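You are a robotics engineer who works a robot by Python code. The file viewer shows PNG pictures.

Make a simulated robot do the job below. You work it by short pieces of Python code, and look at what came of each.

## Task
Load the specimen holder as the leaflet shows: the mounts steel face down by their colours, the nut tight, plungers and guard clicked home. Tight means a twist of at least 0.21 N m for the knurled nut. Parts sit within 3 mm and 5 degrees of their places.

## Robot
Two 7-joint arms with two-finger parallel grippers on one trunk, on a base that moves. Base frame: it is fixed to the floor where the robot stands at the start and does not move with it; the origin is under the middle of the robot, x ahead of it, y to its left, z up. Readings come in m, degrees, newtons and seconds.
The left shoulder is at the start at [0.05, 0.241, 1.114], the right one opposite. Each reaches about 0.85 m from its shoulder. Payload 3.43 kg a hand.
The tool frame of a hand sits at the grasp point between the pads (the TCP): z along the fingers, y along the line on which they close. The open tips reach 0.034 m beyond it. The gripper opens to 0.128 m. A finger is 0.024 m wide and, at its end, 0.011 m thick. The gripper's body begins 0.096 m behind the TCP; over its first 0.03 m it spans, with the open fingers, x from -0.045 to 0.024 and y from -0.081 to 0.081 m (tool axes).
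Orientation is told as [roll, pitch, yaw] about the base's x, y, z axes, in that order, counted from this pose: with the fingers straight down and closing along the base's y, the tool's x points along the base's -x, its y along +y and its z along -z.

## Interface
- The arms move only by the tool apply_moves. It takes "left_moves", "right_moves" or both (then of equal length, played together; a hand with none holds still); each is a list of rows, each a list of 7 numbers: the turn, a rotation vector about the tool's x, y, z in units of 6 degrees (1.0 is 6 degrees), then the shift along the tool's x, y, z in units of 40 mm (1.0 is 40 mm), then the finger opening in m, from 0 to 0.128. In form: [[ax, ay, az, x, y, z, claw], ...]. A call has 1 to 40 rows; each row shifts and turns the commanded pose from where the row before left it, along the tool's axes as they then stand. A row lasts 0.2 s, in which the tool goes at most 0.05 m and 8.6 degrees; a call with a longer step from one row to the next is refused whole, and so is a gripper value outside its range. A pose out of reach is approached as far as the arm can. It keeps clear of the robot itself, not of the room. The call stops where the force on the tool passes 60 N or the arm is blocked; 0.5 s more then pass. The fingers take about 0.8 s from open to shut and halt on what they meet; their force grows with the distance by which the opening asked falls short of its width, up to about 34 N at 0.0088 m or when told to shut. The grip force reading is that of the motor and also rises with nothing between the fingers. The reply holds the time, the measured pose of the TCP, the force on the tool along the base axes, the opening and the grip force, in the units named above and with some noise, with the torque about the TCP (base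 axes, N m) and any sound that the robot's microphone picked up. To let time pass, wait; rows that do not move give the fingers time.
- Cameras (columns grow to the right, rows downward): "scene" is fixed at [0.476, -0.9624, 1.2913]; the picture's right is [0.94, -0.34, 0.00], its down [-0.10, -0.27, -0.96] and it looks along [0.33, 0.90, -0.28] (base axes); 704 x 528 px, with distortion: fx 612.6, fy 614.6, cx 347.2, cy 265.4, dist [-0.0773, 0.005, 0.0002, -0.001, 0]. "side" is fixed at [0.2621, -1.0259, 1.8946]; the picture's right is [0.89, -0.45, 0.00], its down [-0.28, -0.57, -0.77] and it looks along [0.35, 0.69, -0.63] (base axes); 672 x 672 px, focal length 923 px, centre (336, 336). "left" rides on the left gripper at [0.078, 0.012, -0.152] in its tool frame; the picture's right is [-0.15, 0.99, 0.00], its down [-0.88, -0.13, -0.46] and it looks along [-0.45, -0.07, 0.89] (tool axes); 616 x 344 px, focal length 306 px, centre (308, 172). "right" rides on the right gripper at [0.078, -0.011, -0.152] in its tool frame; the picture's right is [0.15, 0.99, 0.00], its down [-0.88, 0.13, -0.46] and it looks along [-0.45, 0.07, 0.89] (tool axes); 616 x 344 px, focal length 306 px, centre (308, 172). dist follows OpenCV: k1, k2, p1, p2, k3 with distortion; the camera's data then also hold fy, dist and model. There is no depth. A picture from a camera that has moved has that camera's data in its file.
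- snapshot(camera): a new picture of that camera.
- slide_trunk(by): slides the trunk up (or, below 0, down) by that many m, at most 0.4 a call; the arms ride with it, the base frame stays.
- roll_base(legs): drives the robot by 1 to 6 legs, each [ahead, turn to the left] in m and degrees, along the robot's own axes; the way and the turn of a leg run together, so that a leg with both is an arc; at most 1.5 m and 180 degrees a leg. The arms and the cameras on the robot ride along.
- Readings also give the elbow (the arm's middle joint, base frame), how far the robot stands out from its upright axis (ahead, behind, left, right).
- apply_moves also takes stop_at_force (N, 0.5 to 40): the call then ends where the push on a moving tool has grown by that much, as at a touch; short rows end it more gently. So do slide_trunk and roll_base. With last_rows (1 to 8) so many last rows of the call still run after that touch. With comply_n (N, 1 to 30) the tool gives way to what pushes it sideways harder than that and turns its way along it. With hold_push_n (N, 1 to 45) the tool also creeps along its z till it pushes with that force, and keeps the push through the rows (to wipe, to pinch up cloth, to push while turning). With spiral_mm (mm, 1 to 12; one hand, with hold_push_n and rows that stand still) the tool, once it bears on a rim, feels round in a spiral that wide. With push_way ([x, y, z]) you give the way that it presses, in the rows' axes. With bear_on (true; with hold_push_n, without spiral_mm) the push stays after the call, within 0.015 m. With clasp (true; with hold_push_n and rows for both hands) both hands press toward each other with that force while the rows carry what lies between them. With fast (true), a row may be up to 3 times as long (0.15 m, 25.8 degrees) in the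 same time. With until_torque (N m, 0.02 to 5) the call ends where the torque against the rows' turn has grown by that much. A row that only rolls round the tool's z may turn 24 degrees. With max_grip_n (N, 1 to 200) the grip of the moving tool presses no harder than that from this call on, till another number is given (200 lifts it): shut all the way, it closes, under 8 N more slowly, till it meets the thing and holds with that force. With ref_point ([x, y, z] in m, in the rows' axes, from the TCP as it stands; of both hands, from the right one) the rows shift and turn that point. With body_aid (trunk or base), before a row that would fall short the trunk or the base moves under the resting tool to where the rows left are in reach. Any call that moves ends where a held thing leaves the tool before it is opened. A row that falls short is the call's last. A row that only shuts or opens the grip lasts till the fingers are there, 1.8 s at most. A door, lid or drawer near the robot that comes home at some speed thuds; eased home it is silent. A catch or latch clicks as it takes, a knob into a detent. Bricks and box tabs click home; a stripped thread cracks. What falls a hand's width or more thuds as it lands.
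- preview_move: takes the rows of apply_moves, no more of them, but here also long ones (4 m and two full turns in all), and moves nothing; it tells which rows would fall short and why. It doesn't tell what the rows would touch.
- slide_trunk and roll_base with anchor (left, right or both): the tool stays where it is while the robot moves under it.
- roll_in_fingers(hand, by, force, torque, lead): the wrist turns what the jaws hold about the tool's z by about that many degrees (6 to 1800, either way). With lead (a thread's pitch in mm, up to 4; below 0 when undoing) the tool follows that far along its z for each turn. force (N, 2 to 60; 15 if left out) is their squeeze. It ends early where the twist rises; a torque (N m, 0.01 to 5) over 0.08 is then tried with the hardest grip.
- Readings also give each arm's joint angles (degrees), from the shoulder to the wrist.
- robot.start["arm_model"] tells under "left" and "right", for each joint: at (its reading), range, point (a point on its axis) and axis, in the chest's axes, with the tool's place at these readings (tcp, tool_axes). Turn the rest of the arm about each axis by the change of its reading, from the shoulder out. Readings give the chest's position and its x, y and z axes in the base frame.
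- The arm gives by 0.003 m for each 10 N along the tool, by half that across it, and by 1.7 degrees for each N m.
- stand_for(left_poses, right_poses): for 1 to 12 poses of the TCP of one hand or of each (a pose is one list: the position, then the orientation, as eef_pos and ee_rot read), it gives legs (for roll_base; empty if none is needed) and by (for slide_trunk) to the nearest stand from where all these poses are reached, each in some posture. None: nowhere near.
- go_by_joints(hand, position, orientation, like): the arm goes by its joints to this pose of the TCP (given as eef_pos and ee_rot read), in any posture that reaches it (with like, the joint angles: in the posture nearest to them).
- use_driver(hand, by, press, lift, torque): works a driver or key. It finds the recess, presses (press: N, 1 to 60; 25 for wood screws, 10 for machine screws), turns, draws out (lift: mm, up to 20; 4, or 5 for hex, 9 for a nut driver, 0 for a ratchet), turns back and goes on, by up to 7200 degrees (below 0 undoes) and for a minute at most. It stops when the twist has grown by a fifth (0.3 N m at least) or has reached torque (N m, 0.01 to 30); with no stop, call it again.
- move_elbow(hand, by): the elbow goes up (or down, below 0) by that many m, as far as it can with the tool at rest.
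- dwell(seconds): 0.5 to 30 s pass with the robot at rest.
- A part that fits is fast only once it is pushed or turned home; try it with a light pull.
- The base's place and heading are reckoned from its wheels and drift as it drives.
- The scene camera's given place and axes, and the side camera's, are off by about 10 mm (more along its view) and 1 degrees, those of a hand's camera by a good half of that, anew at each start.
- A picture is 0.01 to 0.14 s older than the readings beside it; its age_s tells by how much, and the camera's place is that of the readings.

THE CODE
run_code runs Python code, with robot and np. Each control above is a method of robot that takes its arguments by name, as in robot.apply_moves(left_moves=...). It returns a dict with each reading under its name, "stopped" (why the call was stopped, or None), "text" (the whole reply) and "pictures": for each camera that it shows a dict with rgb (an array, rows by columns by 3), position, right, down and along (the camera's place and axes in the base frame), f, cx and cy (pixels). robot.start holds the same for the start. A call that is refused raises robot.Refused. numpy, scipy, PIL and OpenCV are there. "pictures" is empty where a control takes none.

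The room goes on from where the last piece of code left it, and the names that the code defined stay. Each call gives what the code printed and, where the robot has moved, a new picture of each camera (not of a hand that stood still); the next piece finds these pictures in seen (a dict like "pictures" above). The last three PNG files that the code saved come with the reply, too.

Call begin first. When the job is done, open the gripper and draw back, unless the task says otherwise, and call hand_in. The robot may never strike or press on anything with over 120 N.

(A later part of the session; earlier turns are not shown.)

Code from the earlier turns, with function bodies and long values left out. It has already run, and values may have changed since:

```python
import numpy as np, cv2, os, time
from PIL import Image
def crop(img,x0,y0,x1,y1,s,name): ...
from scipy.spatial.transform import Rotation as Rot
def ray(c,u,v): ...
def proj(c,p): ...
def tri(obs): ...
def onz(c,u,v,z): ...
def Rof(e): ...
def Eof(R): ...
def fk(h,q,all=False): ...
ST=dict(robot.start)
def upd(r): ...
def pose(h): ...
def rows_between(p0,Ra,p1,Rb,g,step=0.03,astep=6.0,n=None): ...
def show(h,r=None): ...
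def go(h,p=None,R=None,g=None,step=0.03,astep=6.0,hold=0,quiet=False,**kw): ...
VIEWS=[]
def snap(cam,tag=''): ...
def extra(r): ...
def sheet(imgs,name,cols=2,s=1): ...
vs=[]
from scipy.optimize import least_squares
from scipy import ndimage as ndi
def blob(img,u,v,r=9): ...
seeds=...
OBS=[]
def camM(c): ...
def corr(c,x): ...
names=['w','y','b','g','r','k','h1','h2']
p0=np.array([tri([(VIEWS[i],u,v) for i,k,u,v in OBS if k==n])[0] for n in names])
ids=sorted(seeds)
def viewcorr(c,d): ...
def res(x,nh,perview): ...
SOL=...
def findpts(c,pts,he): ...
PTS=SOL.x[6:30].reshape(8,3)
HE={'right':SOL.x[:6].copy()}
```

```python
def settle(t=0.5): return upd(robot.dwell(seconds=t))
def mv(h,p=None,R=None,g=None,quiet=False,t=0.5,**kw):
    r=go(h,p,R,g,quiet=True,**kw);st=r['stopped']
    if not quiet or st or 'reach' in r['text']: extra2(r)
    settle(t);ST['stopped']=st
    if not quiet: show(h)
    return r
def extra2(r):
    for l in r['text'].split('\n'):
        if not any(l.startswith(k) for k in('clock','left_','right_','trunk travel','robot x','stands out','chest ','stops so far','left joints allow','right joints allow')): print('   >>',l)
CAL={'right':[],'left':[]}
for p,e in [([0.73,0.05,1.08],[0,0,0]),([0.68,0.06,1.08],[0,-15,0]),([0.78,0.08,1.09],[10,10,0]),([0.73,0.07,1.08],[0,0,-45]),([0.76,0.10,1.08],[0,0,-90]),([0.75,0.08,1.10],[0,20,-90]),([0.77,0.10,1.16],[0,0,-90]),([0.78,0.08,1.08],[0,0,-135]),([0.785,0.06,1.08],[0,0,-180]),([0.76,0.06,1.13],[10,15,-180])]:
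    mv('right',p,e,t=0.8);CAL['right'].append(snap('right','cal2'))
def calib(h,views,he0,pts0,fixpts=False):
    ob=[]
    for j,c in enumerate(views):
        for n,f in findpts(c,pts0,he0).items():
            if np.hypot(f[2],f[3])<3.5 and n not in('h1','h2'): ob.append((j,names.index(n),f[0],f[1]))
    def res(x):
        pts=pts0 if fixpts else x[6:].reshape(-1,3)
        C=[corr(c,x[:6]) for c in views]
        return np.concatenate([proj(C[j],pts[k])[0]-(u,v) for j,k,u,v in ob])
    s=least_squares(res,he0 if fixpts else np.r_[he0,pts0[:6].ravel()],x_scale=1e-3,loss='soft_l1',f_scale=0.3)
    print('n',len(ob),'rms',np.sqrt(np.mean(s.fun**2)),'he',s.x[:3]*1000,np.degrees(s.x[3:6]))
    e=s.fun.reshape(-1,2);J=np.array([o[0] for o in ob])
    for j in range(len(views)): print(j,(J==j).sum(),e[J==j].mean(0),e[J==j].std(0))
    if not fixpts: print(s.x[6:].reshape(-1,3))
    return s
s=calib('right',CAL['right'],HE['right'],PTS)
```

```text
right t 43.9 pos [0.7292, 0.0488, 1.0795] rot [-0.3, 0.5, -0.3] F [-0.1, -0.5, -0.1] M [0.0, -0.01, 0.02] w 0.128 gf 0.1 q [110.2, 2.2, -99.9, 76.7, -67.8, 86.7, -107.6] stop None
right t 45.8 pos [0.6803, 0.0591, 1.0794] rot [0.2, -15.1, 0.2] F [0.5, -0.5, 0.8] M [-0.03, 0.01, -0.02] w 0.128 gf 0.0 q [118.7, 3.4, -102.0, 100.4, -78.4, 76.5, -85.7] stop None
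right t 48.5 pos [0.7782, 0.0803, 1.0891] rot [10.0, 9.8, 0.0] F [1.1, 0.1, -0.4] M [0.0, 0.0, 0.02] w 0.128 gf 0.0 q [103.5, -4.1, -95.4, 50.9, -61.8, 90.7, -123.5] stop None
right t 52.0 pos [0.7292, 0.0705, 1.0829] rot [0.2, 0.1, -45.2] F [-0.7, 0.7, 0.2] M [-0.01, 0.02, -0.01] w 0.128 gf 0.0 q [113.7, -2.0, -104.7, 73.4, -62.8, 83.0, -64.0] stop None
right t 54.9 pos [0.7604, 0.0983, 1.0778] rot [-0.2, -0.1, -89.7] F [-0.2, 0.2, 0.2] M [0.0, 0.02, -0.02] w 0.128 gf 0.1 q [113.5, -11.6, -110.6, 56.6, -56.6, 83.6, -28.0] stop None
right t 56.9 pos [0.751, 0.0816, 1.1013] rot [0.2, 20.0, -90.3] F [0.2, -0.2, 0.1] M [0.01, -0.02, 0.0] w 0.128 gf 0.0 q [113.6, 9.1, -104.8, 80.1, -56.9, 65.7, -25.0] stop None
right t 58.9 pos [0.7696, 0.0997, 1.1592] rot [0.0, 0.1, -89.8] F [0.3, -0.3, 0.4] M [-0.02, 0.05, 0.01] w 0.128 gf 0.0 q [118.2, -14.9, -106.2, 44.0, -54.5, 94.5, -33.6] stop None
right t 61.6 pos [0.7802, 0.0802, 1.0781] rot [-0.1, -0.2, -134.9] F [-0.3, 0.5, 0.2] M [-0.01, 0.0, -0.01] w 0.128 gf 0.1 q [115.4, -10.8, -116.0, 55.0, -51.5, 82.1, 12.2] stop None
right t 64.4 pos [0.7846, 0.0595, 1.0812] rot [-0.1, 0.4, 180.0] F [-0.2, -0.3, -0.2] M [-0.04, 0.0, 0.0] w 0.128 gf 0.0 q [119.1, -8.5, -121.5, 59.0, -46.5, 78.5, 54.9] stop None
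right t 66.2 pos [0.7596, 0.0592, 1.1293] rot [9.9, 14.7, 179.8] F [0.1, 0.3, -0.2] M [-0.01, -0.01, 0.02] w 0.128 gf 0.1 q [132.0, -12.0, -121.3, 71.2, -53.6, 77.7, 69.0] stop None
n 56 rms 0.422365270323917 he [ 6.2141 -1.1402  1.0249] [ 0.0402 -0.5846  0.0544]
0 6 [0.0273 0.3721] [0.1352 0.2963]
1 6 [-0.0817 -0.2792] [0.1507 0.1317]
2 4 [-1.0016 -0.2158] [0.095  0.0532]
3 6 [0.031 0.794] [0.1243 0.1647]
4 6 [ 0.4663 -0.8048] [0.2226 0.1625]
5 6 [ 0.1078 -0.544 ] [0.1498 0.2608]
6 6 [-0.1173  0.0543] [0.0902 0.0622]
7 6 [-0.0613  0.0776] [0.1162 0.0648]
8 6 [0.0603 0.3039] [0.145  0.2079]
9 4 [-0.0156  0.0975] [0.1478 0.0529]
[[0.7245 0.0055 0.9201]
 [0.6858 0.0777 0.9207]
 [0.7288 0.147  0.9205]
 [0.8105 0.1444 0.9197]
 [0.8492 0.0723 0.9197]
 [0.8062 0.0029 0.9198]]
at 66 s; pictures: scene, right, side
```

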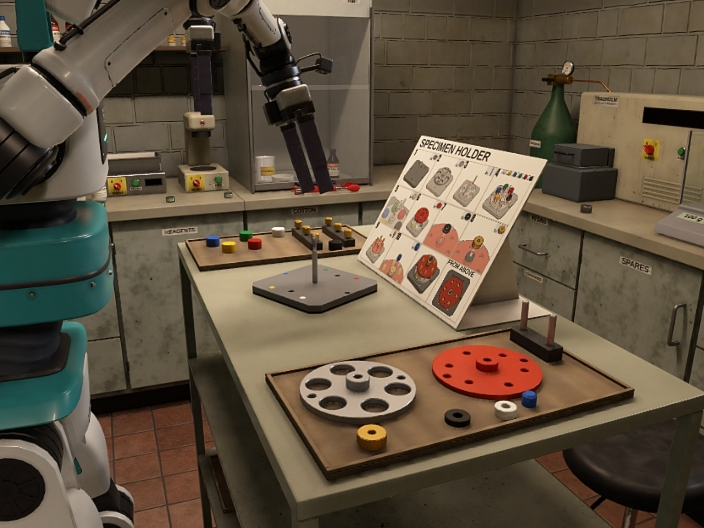

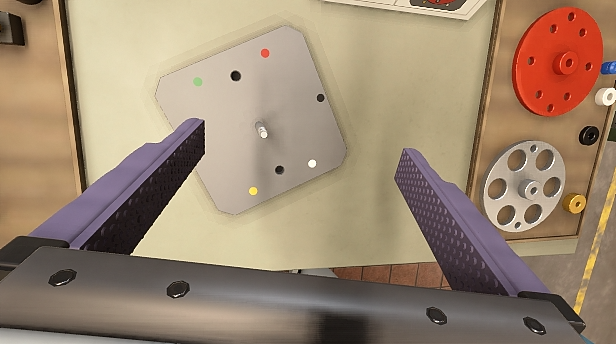

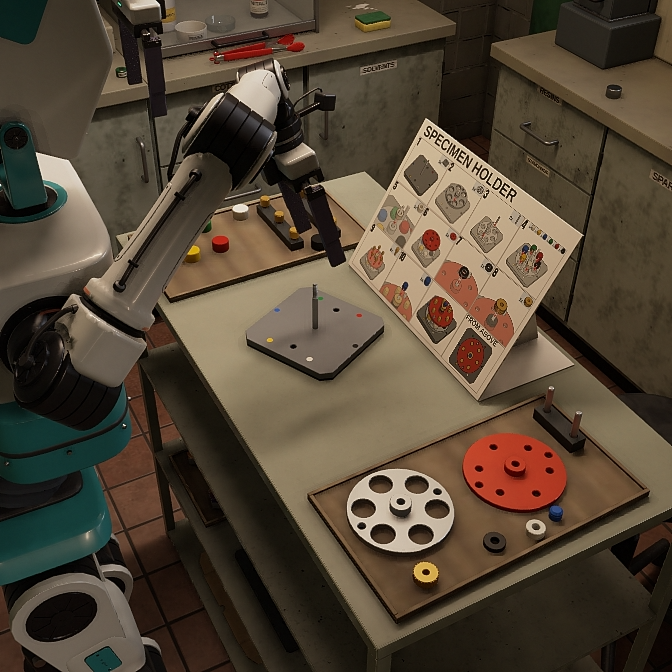

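```python
for v in CAL['right']:
    M=v['R'].T@camM(v)
    print(v['R'].T@(v['position']-v['tcp'])*1000,np.degrees(Rot.from_matrix(M@(CAL['right'][0]['R'].T@camM(CAL['right'][0])).T).as_rotvec()),v['age_s'])
for i in range(3):
    r=settle(0.5);q=r['right_joint angles'];T,A=fk('right',q);Cx=np.array(r['chest axes']).T
    print(r['right_eef_pos'],r['right_ee_rot'],Cx@T+r['chest position'],Eof(Cx@A),r['chest position'],r['robot x, y, heading'])
print(type(r['right_eef_pos']),r['right_eef_pos'])
```

```text
[  78.3032  -10.212  -154.4712] [ 0.  0. -0.] 0.034
[  77.7051  -10.7639 -153.2718] [-0.1174  0.0292  0.1487] 0.025
[  78.5733  -10.2056 -152.8923] [-0.1506 -0.0189  0.1854] 0.019
[  77.8649  -10.494  -150.4019] [ 0.1087 -0.0024  0.0383] 0.032
[  78.6878  -11.0233 -153.7   ] [ 0.1068 -0.098   0.3653] 0.026
[  76.4599  -11.3762 -151.5255] [0.1027 0.0616 0.1098] 0.034
[  79.2038  -10.8245 -152.062 ] [ 0.2125 -0.0567  0.0946] 0.042
[  77.691   -13.5679 -154.3487] [0.0453 0.0232 0.1768] 0.019
[  77.2642  -13.2656 -152.1414] [-0.0531 -0.106   0.0843] 0.029
[  77.3625  -12.4373 -152.8412] [0.03   0.0727 0.12  ] 0.036
[0.7597, 0.0592, 1.1292] [9.9, 14.7, 179.8] [0.7615 0.0593 1.1285] [  9.9489  14.6312 179.8076] [0.2797, 0.0024, 1.2251] [0.2801, -0.0012, 0.1]
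[0.7597, 0.0591, 1.1293] [9.9, 14.7, 179.8] [0.7615 0.0593 1.1285] [  9.9489  14.6312 179.8076] [0.2797, 0.0024, 1.2251] [0.2801, -0.0012, 0.1]
[0.7597, 0.0591, 1.1293] [9.9, 14.7, 179.8] [0.7615 0.0593 1.1285] [  9.9489  14.6312 179.8076] [0.2797, 0.0024, 1.2251] [0.2801, -0.0012, 0.1]
<class 'list'> [0.7597, 0.0591, 1.1293]
at 68 s; pictures: scene, side
```

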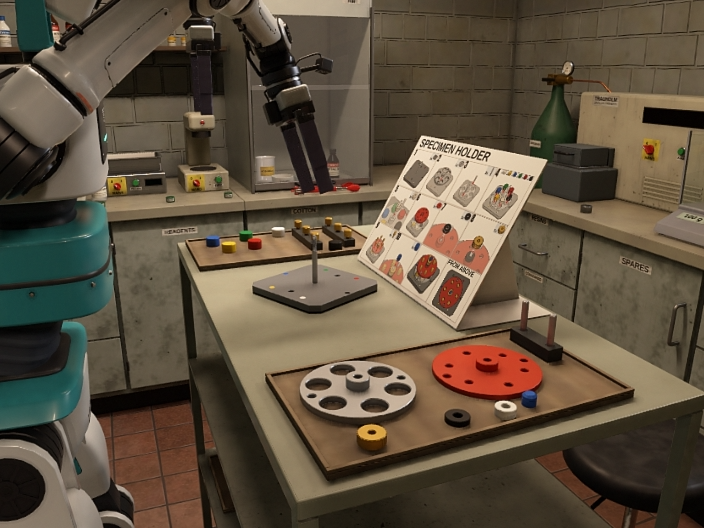

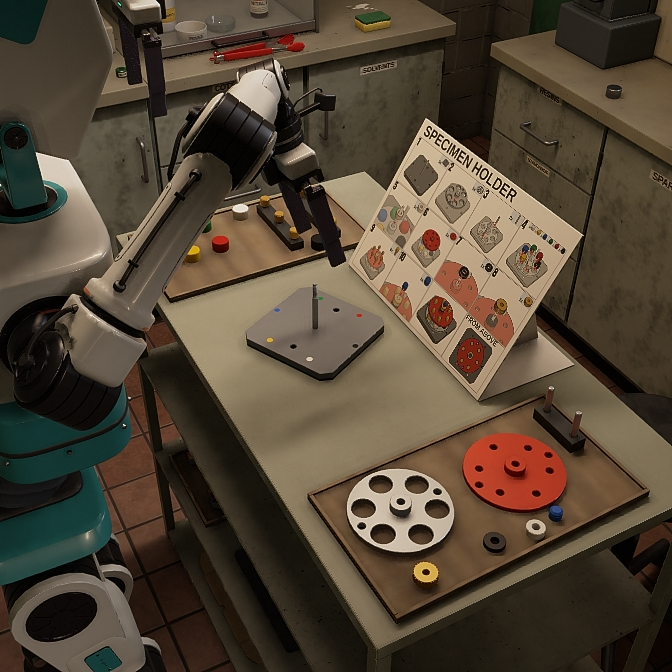

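```python
NOM={'right':(np.array([0.078,-0.011,-0.152]),np.mean([v['R'].T@camM(v) for v in CAL['right']],0))}
def fromtcp(v):
    t,M=NOM[v['cam']];o=dict(v);o['position']=v['tcp']+v['R']@t;o['right'],o['down'],o['along']=(v['R']@M).T;return o
s2=calib('right',[fromtcp(v) for v in CAL['right']],s.x[:6],np.r_[s.x[6:].reshape(-1,3),PTS[6:]])
def avg(v):
    a=fromtcp(v);o=dict(v)
    for k in('position','right','down','along'):o[k]=(a[k]+v[k])/2
    return o
s3=calib('right',[avg(v) for v in CAL['right']],s.x[:6],np.r_[s.x[6:].reshape(-1,3),PTS[6:]])
print(open('now.json').read()[:1500]); print(os.listdir('pics')[:10])
```

```text
n 56 rms 0.43065643779990126 he [ 5.2454  1.8504 -2.2904] [ 0.3064 -0.5276  0.4236]
0 6 [0.2657 0.1693] [0.1189 0.0997]
1 6 [-0.0597 -0.4639] [0.1004 0.3134]
2 4 [-0.0566 -0.0616] [0.1507 0.1064]
3 6 [-0.3557  0.4787] [0.4314 0.3225]
4 6 [ 0.4543 -0.2813] [0.1154 0.2032]
5 6 [0.2214 0.0691] [0.1564 0.1267]
6 6 [-0.322   0.0255] [0.1198 0.0689]
7 6 [-1.1503  0.1348] [0.1275 0.1717]
8 6 [-0.0221  0.0928] [0.2002 0.126 ]
9 4 [ 0.3957 -0.5577] [0.1534 0.0399]
[[0.7243 0.0038 0.9193]
 [0.6858 0.0769 0.9201]
 [0.7296 0.1466 0.9201]
 [0.8121 0.1436 0.9195]
 [0.8507 0.0706 0.9192]
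 [0.8068 0.0007 0.9191]]
n 56 rms 0.3498162753614132 he [ 5.185   0.3284 -0.6358] [ 0.1965 -0.4617  0.16  ]
0 6 [0.1849 0.2947] [0.072  0.1716]
1 6 [-0.0194 -0.4561] [0.1228 0.2951]
2 4 [-0.4473 -0.1057] [0.0948 0.0962]
3 6 [-0.1132  0.6655] [0.171  0.1097]
4 6 [ 0.534 -0.547] [0.0685 0.1577]
5 6 [ 0.1168 -0.1444] [0.0647 0.103 ]
6 6 [-0.2058  0.0664] [0.0774 0.0371]
7 6 [-0.5186  0.1037] [0.1065 0.1   ]
8 6 [0.1024 0.1976] [0.1448 0.1581]
9 4 [ 0.1623 -0.1884] [0.1311 0.046 ]
[[0.7244 0.0045 0.9191]
 [0.6857 0.0771 0.9199]
 [0.7291 0.1468 0.9199]
 [0.8112 0.1442 0.9192]
 [0.85   0.0717 0.919 ]
 [0.8067 0.0018 0.919 ]]
{"scene": "pics/095_scene", "right": "pics/095_right", "left": "pics/095_left", "side": "pics/095_side"}
['001_scene.png', '021_right.json', '090_right.png', '060_side.png', '078_right.png', '001_right.png', '012_side.png', '056_right.png', '028_right.json', '016_right.json']
at 68 s; pictures: none, as the robot has not moved
```

```python
HE['right']=s3.x[:6].copy();PTS[:6]=s3.x[6:].reshape(-1,3)
def cam(v): return corr(avg(v),HE[v['cam']])
print('BL',onz(cam(VIEWS[4]),553,60,0.905),onz(cam(VIEWS[11]),523,137,0.905),'BR',onz(cam(VIEWS[4]),263,248,0.905),onz(cam(VIEWS[7]),531,177,0.905))
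mv('right',[0.74,0.0,1.15],[0,0,-90])
mv('right',[0.78,0.0,1.15],[0,-20,0])
mv('right',[0.84,0.02,1.17],[0,-33,0])
v=snap('right','leaf');Image.fromarray(cv2.resize(v['rgb'][::-1,::-1],None,fx=2.2,fy=2.2,interpolation=cv2.INTER_CUBIC)).save('a.png')
```

```text
BL [0.9129 0.234  0.905 ] [0.9124 0.231  0.905 ] BR [ 0.9245 -0.1863  0.905 ] [ 0.9259 -0.1923  0.905 ]
right t 71.8 pos [0.7397, 0.0019, 1.1509] rot [-0.1, -0.2, -89.8] F [-0.6, 0.1, 0.0] M [-0.03, 0.0, -0.02] w 0.128 gf 0.0 q [121.5, 8.1, -104.2, 76.7, -57.7, 89.3, -25.5] stop None
right t 75.9 pos [0.7812, 0.0003, 1.1511] rot [-0.1, -19.8, -0.3] F [0.3, -0.1, 0.1] M [-0.01, -0.03, 0.02] w 0.128 gf 0.1 q [119.1, 12.0, -99.2, 88.2, -80.7, 83.5, -104.7] stop None
right t 77.4 pos [0.8405, 0.02, 1.1689] rot [0.3, -33.3, -0.1] F [0.2, 0.5, -0.3] M [0.02, -0.03, -0.02] w 0.128 gf 0.1 q [120.5, 7.9, -103.0, 83.9, -91.4, 76.3, -103.4] stop None
at 77 s; pictures: scene, right, side, a.png
```

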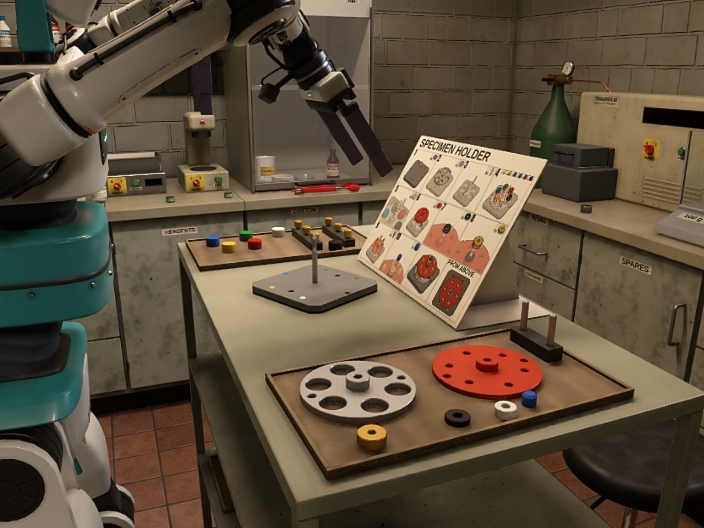

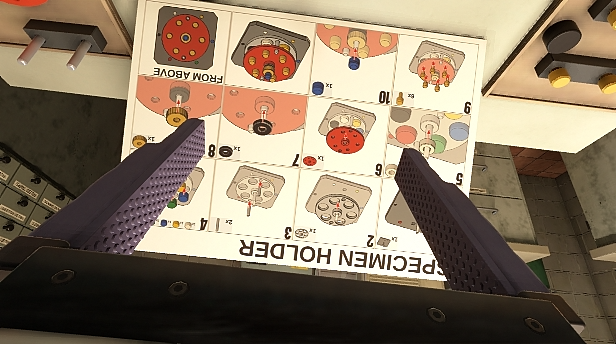

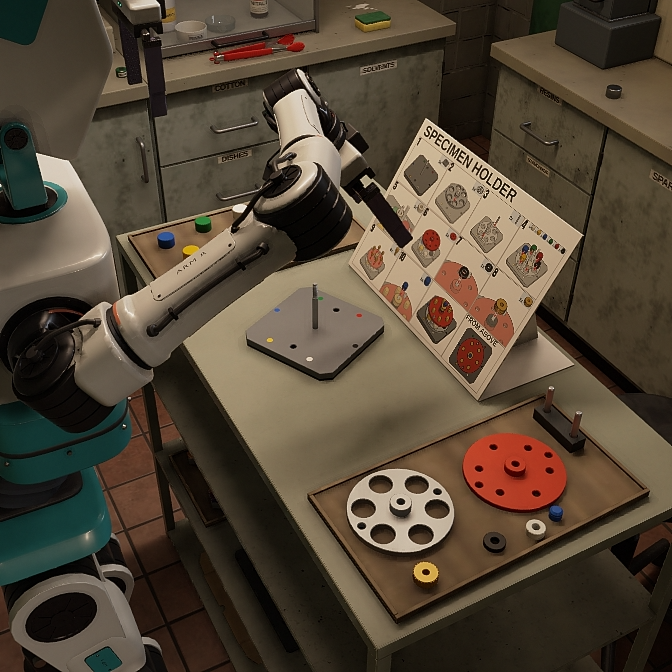

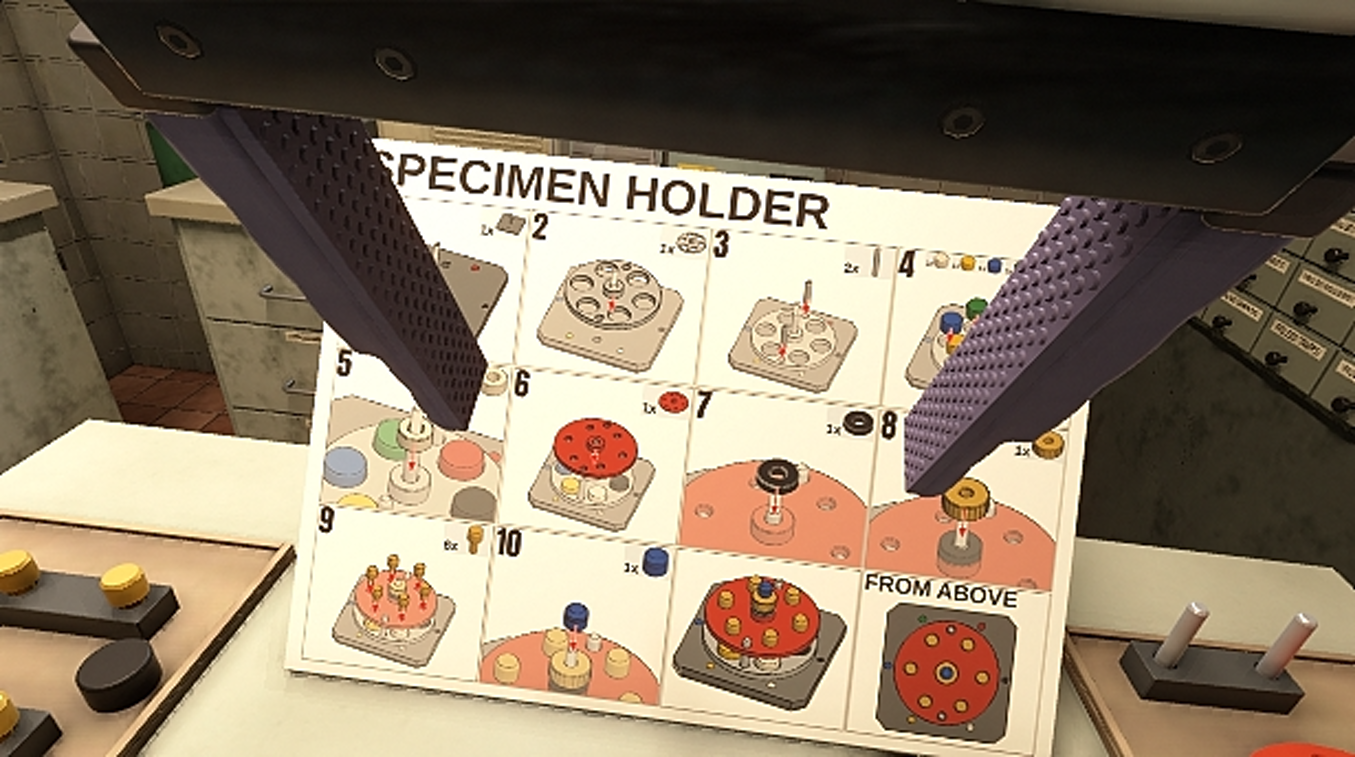

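```python
vs=[]
for p in ([0.955,-0.08,1.15],[0.955,0.10,1.15],[0.905,0.10,1.065],[0.905,-0.08,1.065]):
    mv('right',p,[0,-38,0]);vs.append(snap('right','leaf'))
ims=[cv2.resize(v['rgb'][::-1,::-1][60:344,130:490],None,fx=3.4,fy=3.4,interpolation=cv2.INTER_CUBIC) for v in vs]
sheet(ims[:2],'a.png',1);sheet(ims[2:],'b.png',1)
mv('right',[0.84,-0.08,1.15],[0,-20,0])
```

```text
right t 79.5 pos [0.9536, -0.0829, 1.1502] rot [-0.4, -37.8, 0.5] F [0.3, 0.8, 1.2] M [-0.03, 0.0, 0.02] w 0.128 gf 0.0 q [113.4, 16.6, -106.9, 72.2, -97.7, 66.3, -120.8] stop None
   >> right hand out of reach, approached as far as the arm can: row 7 (row 7: the arm would meet the robot's body; short by 0.012 m and 0.0 degrees)
right t 81.8 pos [0.9558, 0.0924, 1.1525] rot [0.0, -37.8, 0.1] F [-0.7, 0.2, 0.4] M [-0.04, -0.03, -0.04] w 0.128 gf 0.0 q [108.1, -16.5, -103.5, 35.4, -95.1, 70.3, -124.9] stop None
right t 83.5 pos [0.9054, 0.0989, 1.064] rot [0.2, -38.1, -0.3] F [0.1, -0.5, 0.1] M [-0.02, 0.01, -0.01] w 0.128 gf 0.1 q [106.7, -10.6, -111.3, 60.4, -101.2, 65.5, -102.1] stop None
right t 85.6 pos [0.9036, -0.0797, 1.0653] rot [0.2, -38.0, -0.4] F [0.4, -0.5, -0.4] M [0.04, -0.03, -0.01] w 0.128 gf 0.0 q [112.6, 20.4, -115.7, 90.6, -107.1, 60.3, -101.5] stop None
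right t 87.3 pos [0.8418, -0.0811, 1.1508] rot [-0.1, -19.9, 0.4] F [0.4, -0.5, 0.3] M [-0.03, -0.01, 0.0] w 0.128 gf 0.0 q [119.8, 20.9, -105.5, 83.7, -79.4, 79.4, -119.5] stop None
at 87 s; pictures: scene, right, side, a.png, b.png
```

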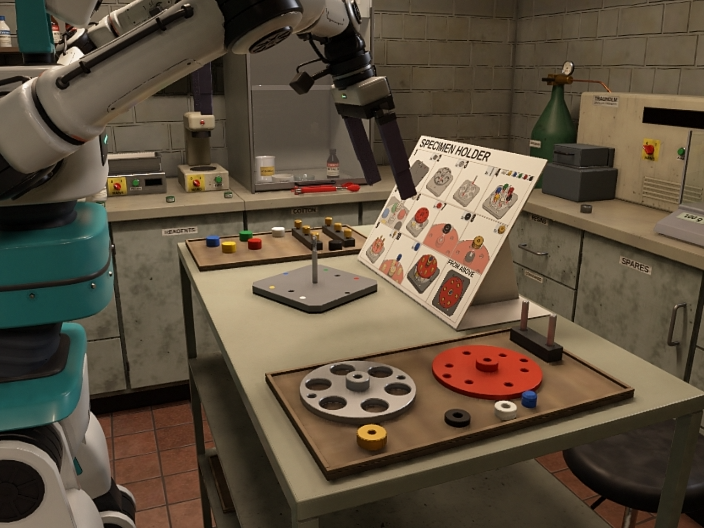

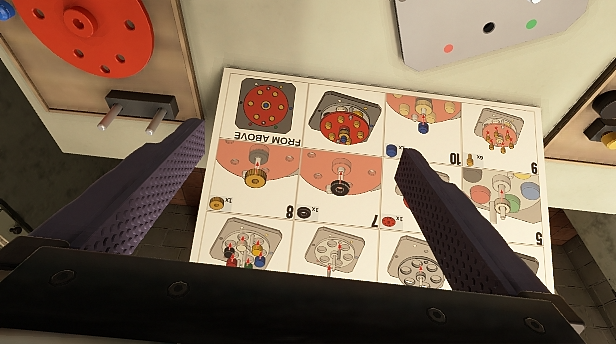

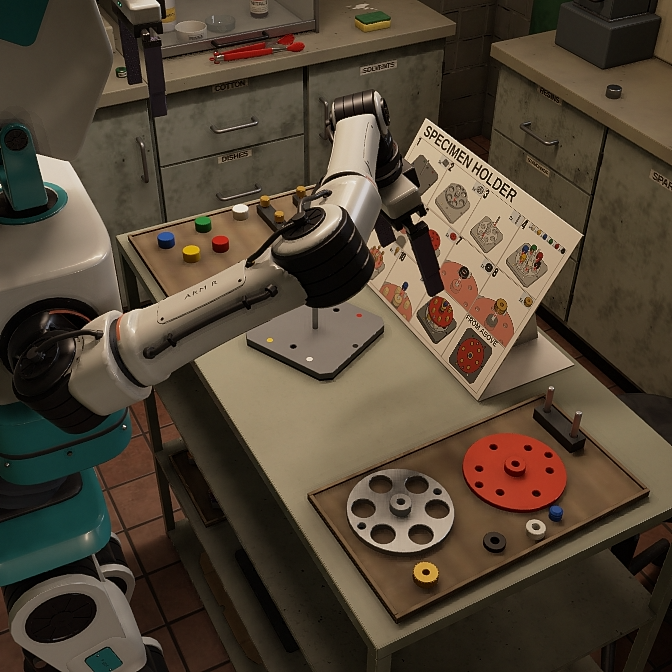

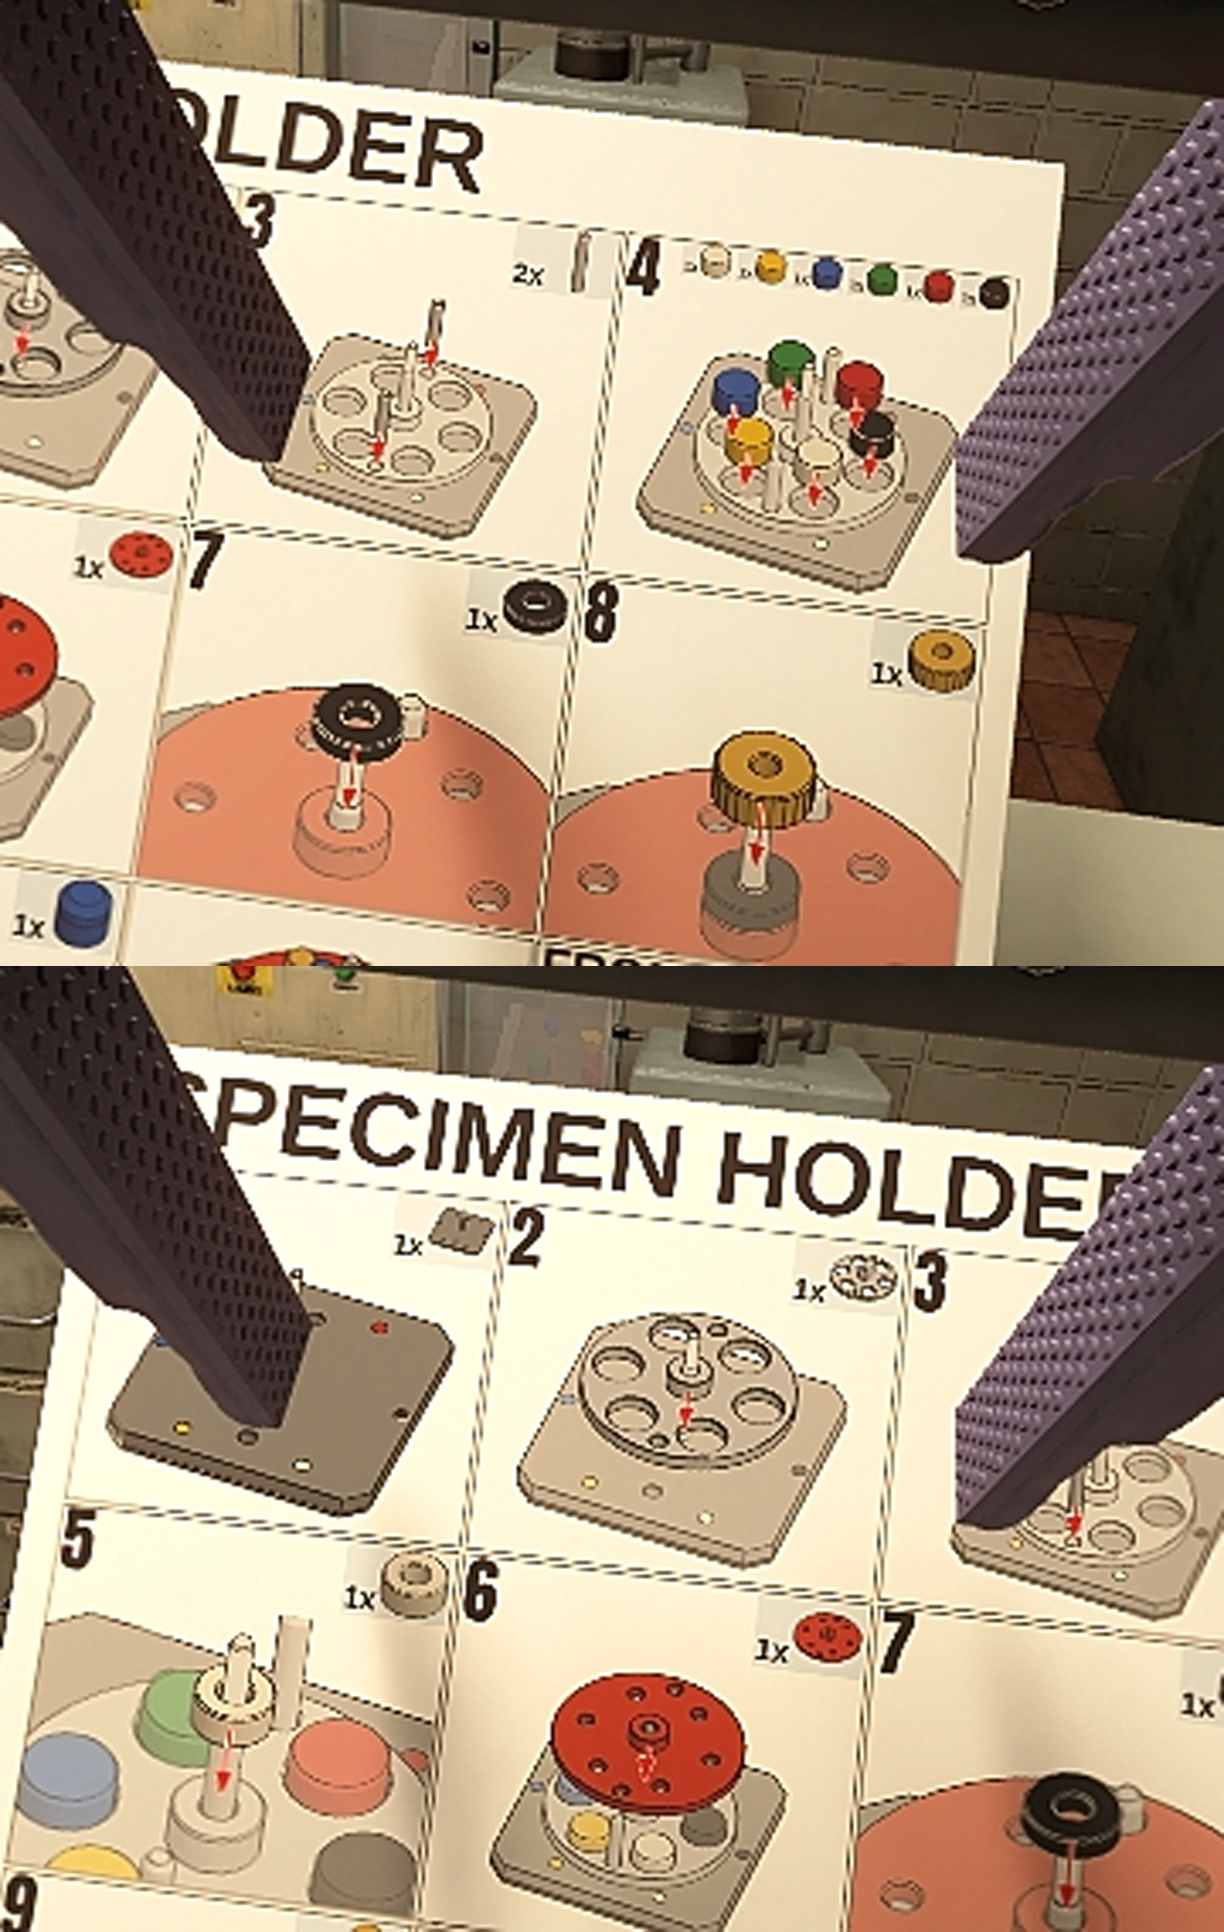

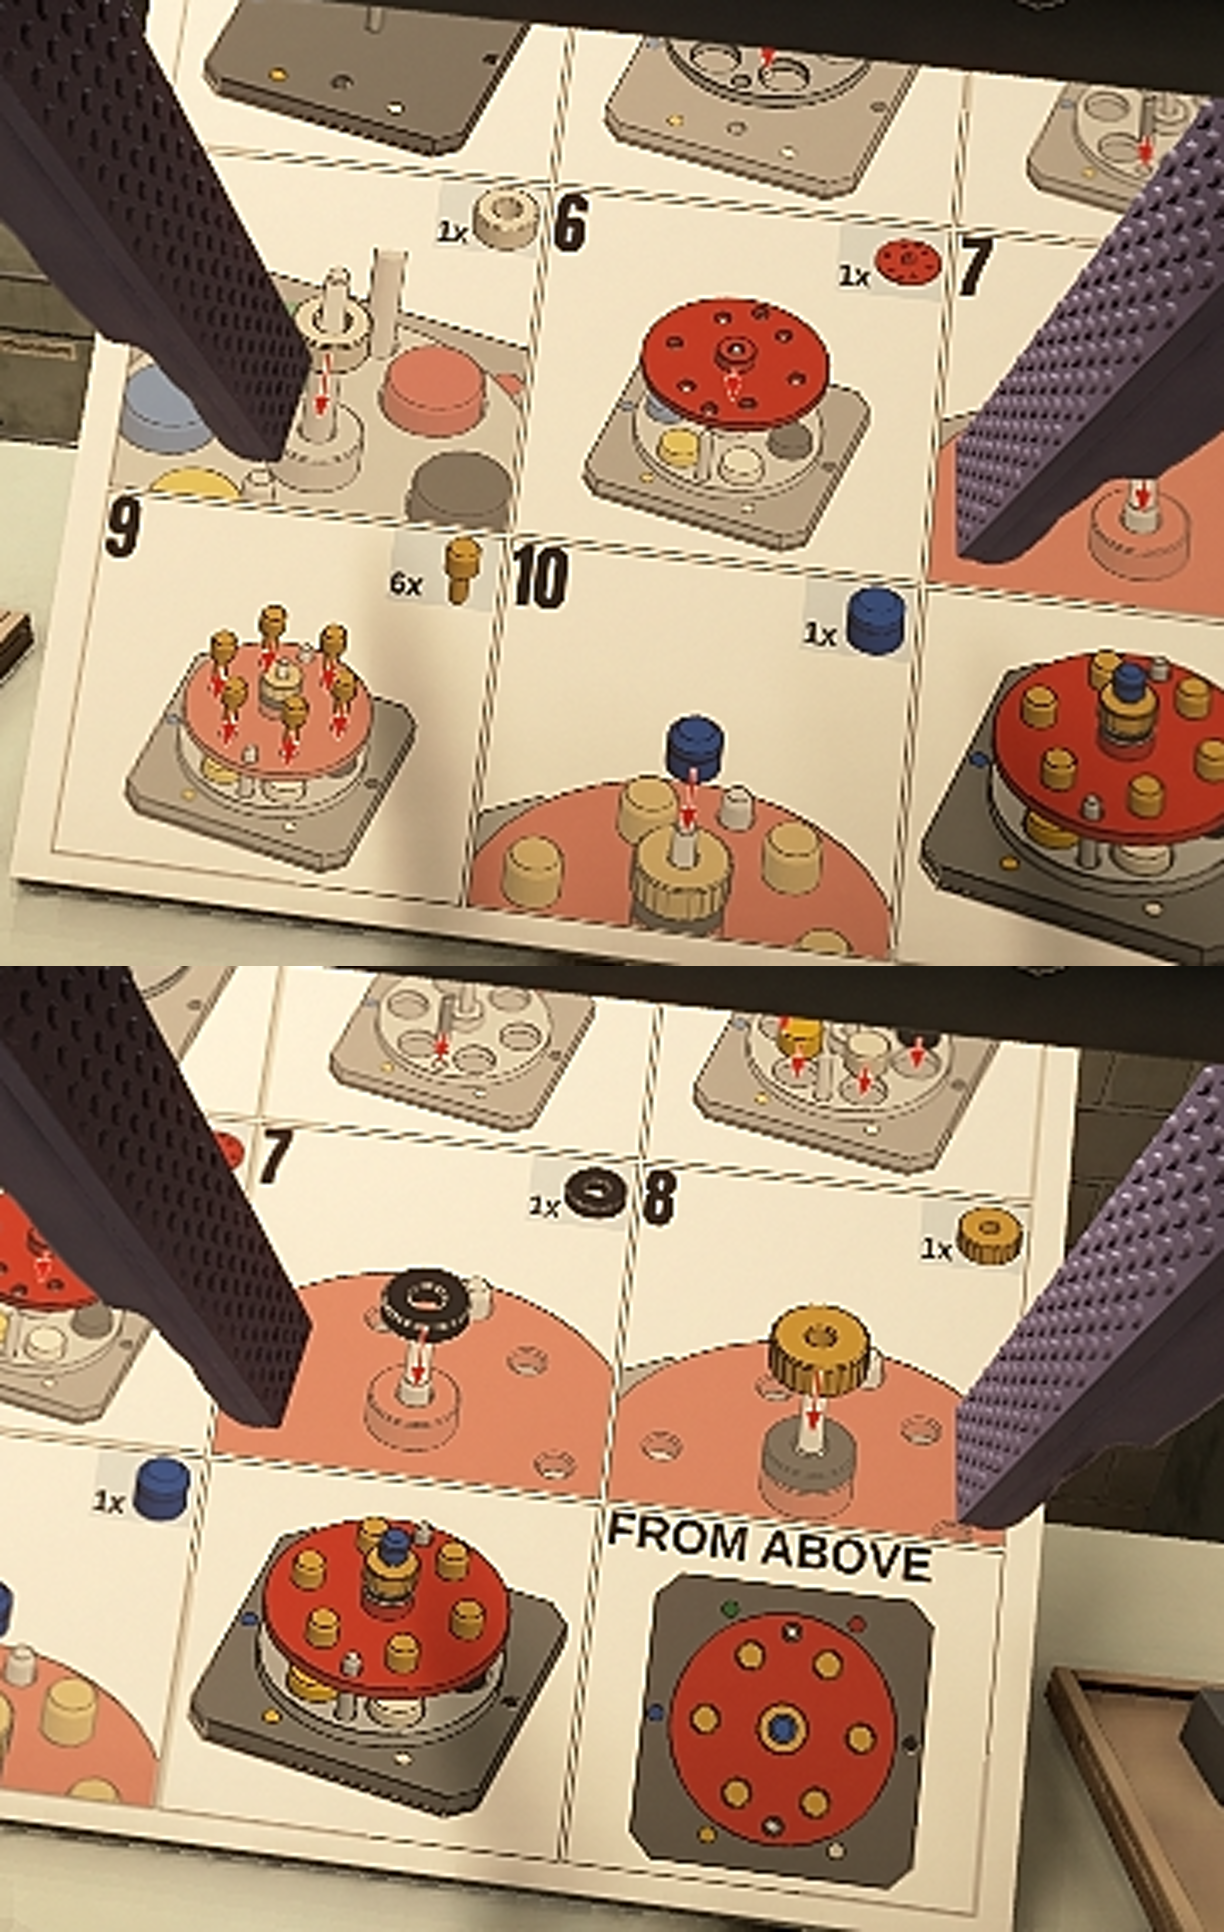

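```python
TR=[]
for p,e in [([0.80,-0.28,1.10],[0,0,0]),([0.72,-0.36,1.02],[0,0,0]),([0.72,-0.38,1.02],[0,0,-90]),([0.68,-0.36,1.02],[0,0,-180]),([0.82,-0.38,1.02],[0,0,-180]),([0.85,-0.40,1.02],[0,0,-90]),([0.86,-0.38,1.02],[0,0,0]),([0.93,-0.32,1.04],[0,-15,0])]:
    mv('right',p,e);TR.append(snap('right','trayR'))
sheet([v['rgb'] for v in TR],'a.png')
```

```text
right t 89.6 pos [0.7999, -0.2815, 1.1009] rot [0.0, -0.1, -0.1] F [0.3, -0.6, 0.0] M [0.01, 0.02, 0.03] w 0.128 gf 0.1 q [116.2, 44.5, -109.7, 83.1, -71.9, 91.5, -144.0] stop None
right t 91.5 pos [0.7179, -0.356, 1.0188] rot [0.0, -0.1, -0.1] F [0.2, -0.4, 0.1] M [0.04, 0.02, 0.01] w 0.128 gf 0.0 q [115.2, 66.2, -115.7, 104.2, -81.2, 85.2, -144.3] stop None
right t 95.3 pos [0.7238, -0.3833, 1.0188] rot [-0.2, -0.1, -89.9] F [-0.1, -0.3, 0.3] M [0.03, 0.02, 0.04] w 0.128 gf 0.0 q [117.7, 67.5, -118.9, 100.8, -80.4, 85.4, -59.7] stop None
right t 99.4 pos [0.6788, -0.3602, 1.0217] rot [0.2, 0.1, -179.9] F [-0.6, -0.4, -0.7] M [-0.01, 0.03, 0.01] w 0.128 gf 0.1 q [121.0, 72.7, -119.8, 113.2, -82.1, 86.7, 38.1] stop None
right t 101.6 pos [0.8182, -0.3803, 1.0189] rot [-0.4, -0.1, -179.9] F [0.2, 0.0, -1.0] M [0.02, -0.01, -0.02] w 0.128 gf 0.1 q [111.1, 50.2, -119.3, 74.3, -73.2, 81.7, 19.6] stop None
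right t 105.4 pos [0.8512, -0.3994, 1.0207] rot [0.0, -0.1, -90.0] F [0.1, 0.0, 1.2] M [0.02, 0.0, -0.02] w 0.128 gf 0.1 q [105.2, 45.7, -112.4, 60.7, -75.3, 85.5, -77.4] stop None
right t 109.4 pos [0.8622, -0.3798, 1.0208] rot [-0.1, -0.1, -0.1] F [-0.2, -0.3, -0.1] M [-0.01, 0.03, -0.02] w 0.128 gf 0.1 q [100.8, 43.7, -105.4, 59.7, -79.5, 87.3, -165.0] stop None
right t 111.2 pos [0.9287, -0.3177, 1.0419] rot [-0.2, -14.9, -0.1] F [-0.8, 0.7, -0.2] M [0.01, 0.02, 0.02] w 0.128 gf 0.1 q [104.2, 37.7, -107.6, 61.4, -82.0, 74.0, -156.9] stop None
at 111 s; pictures: scene, right, side, a.png
```

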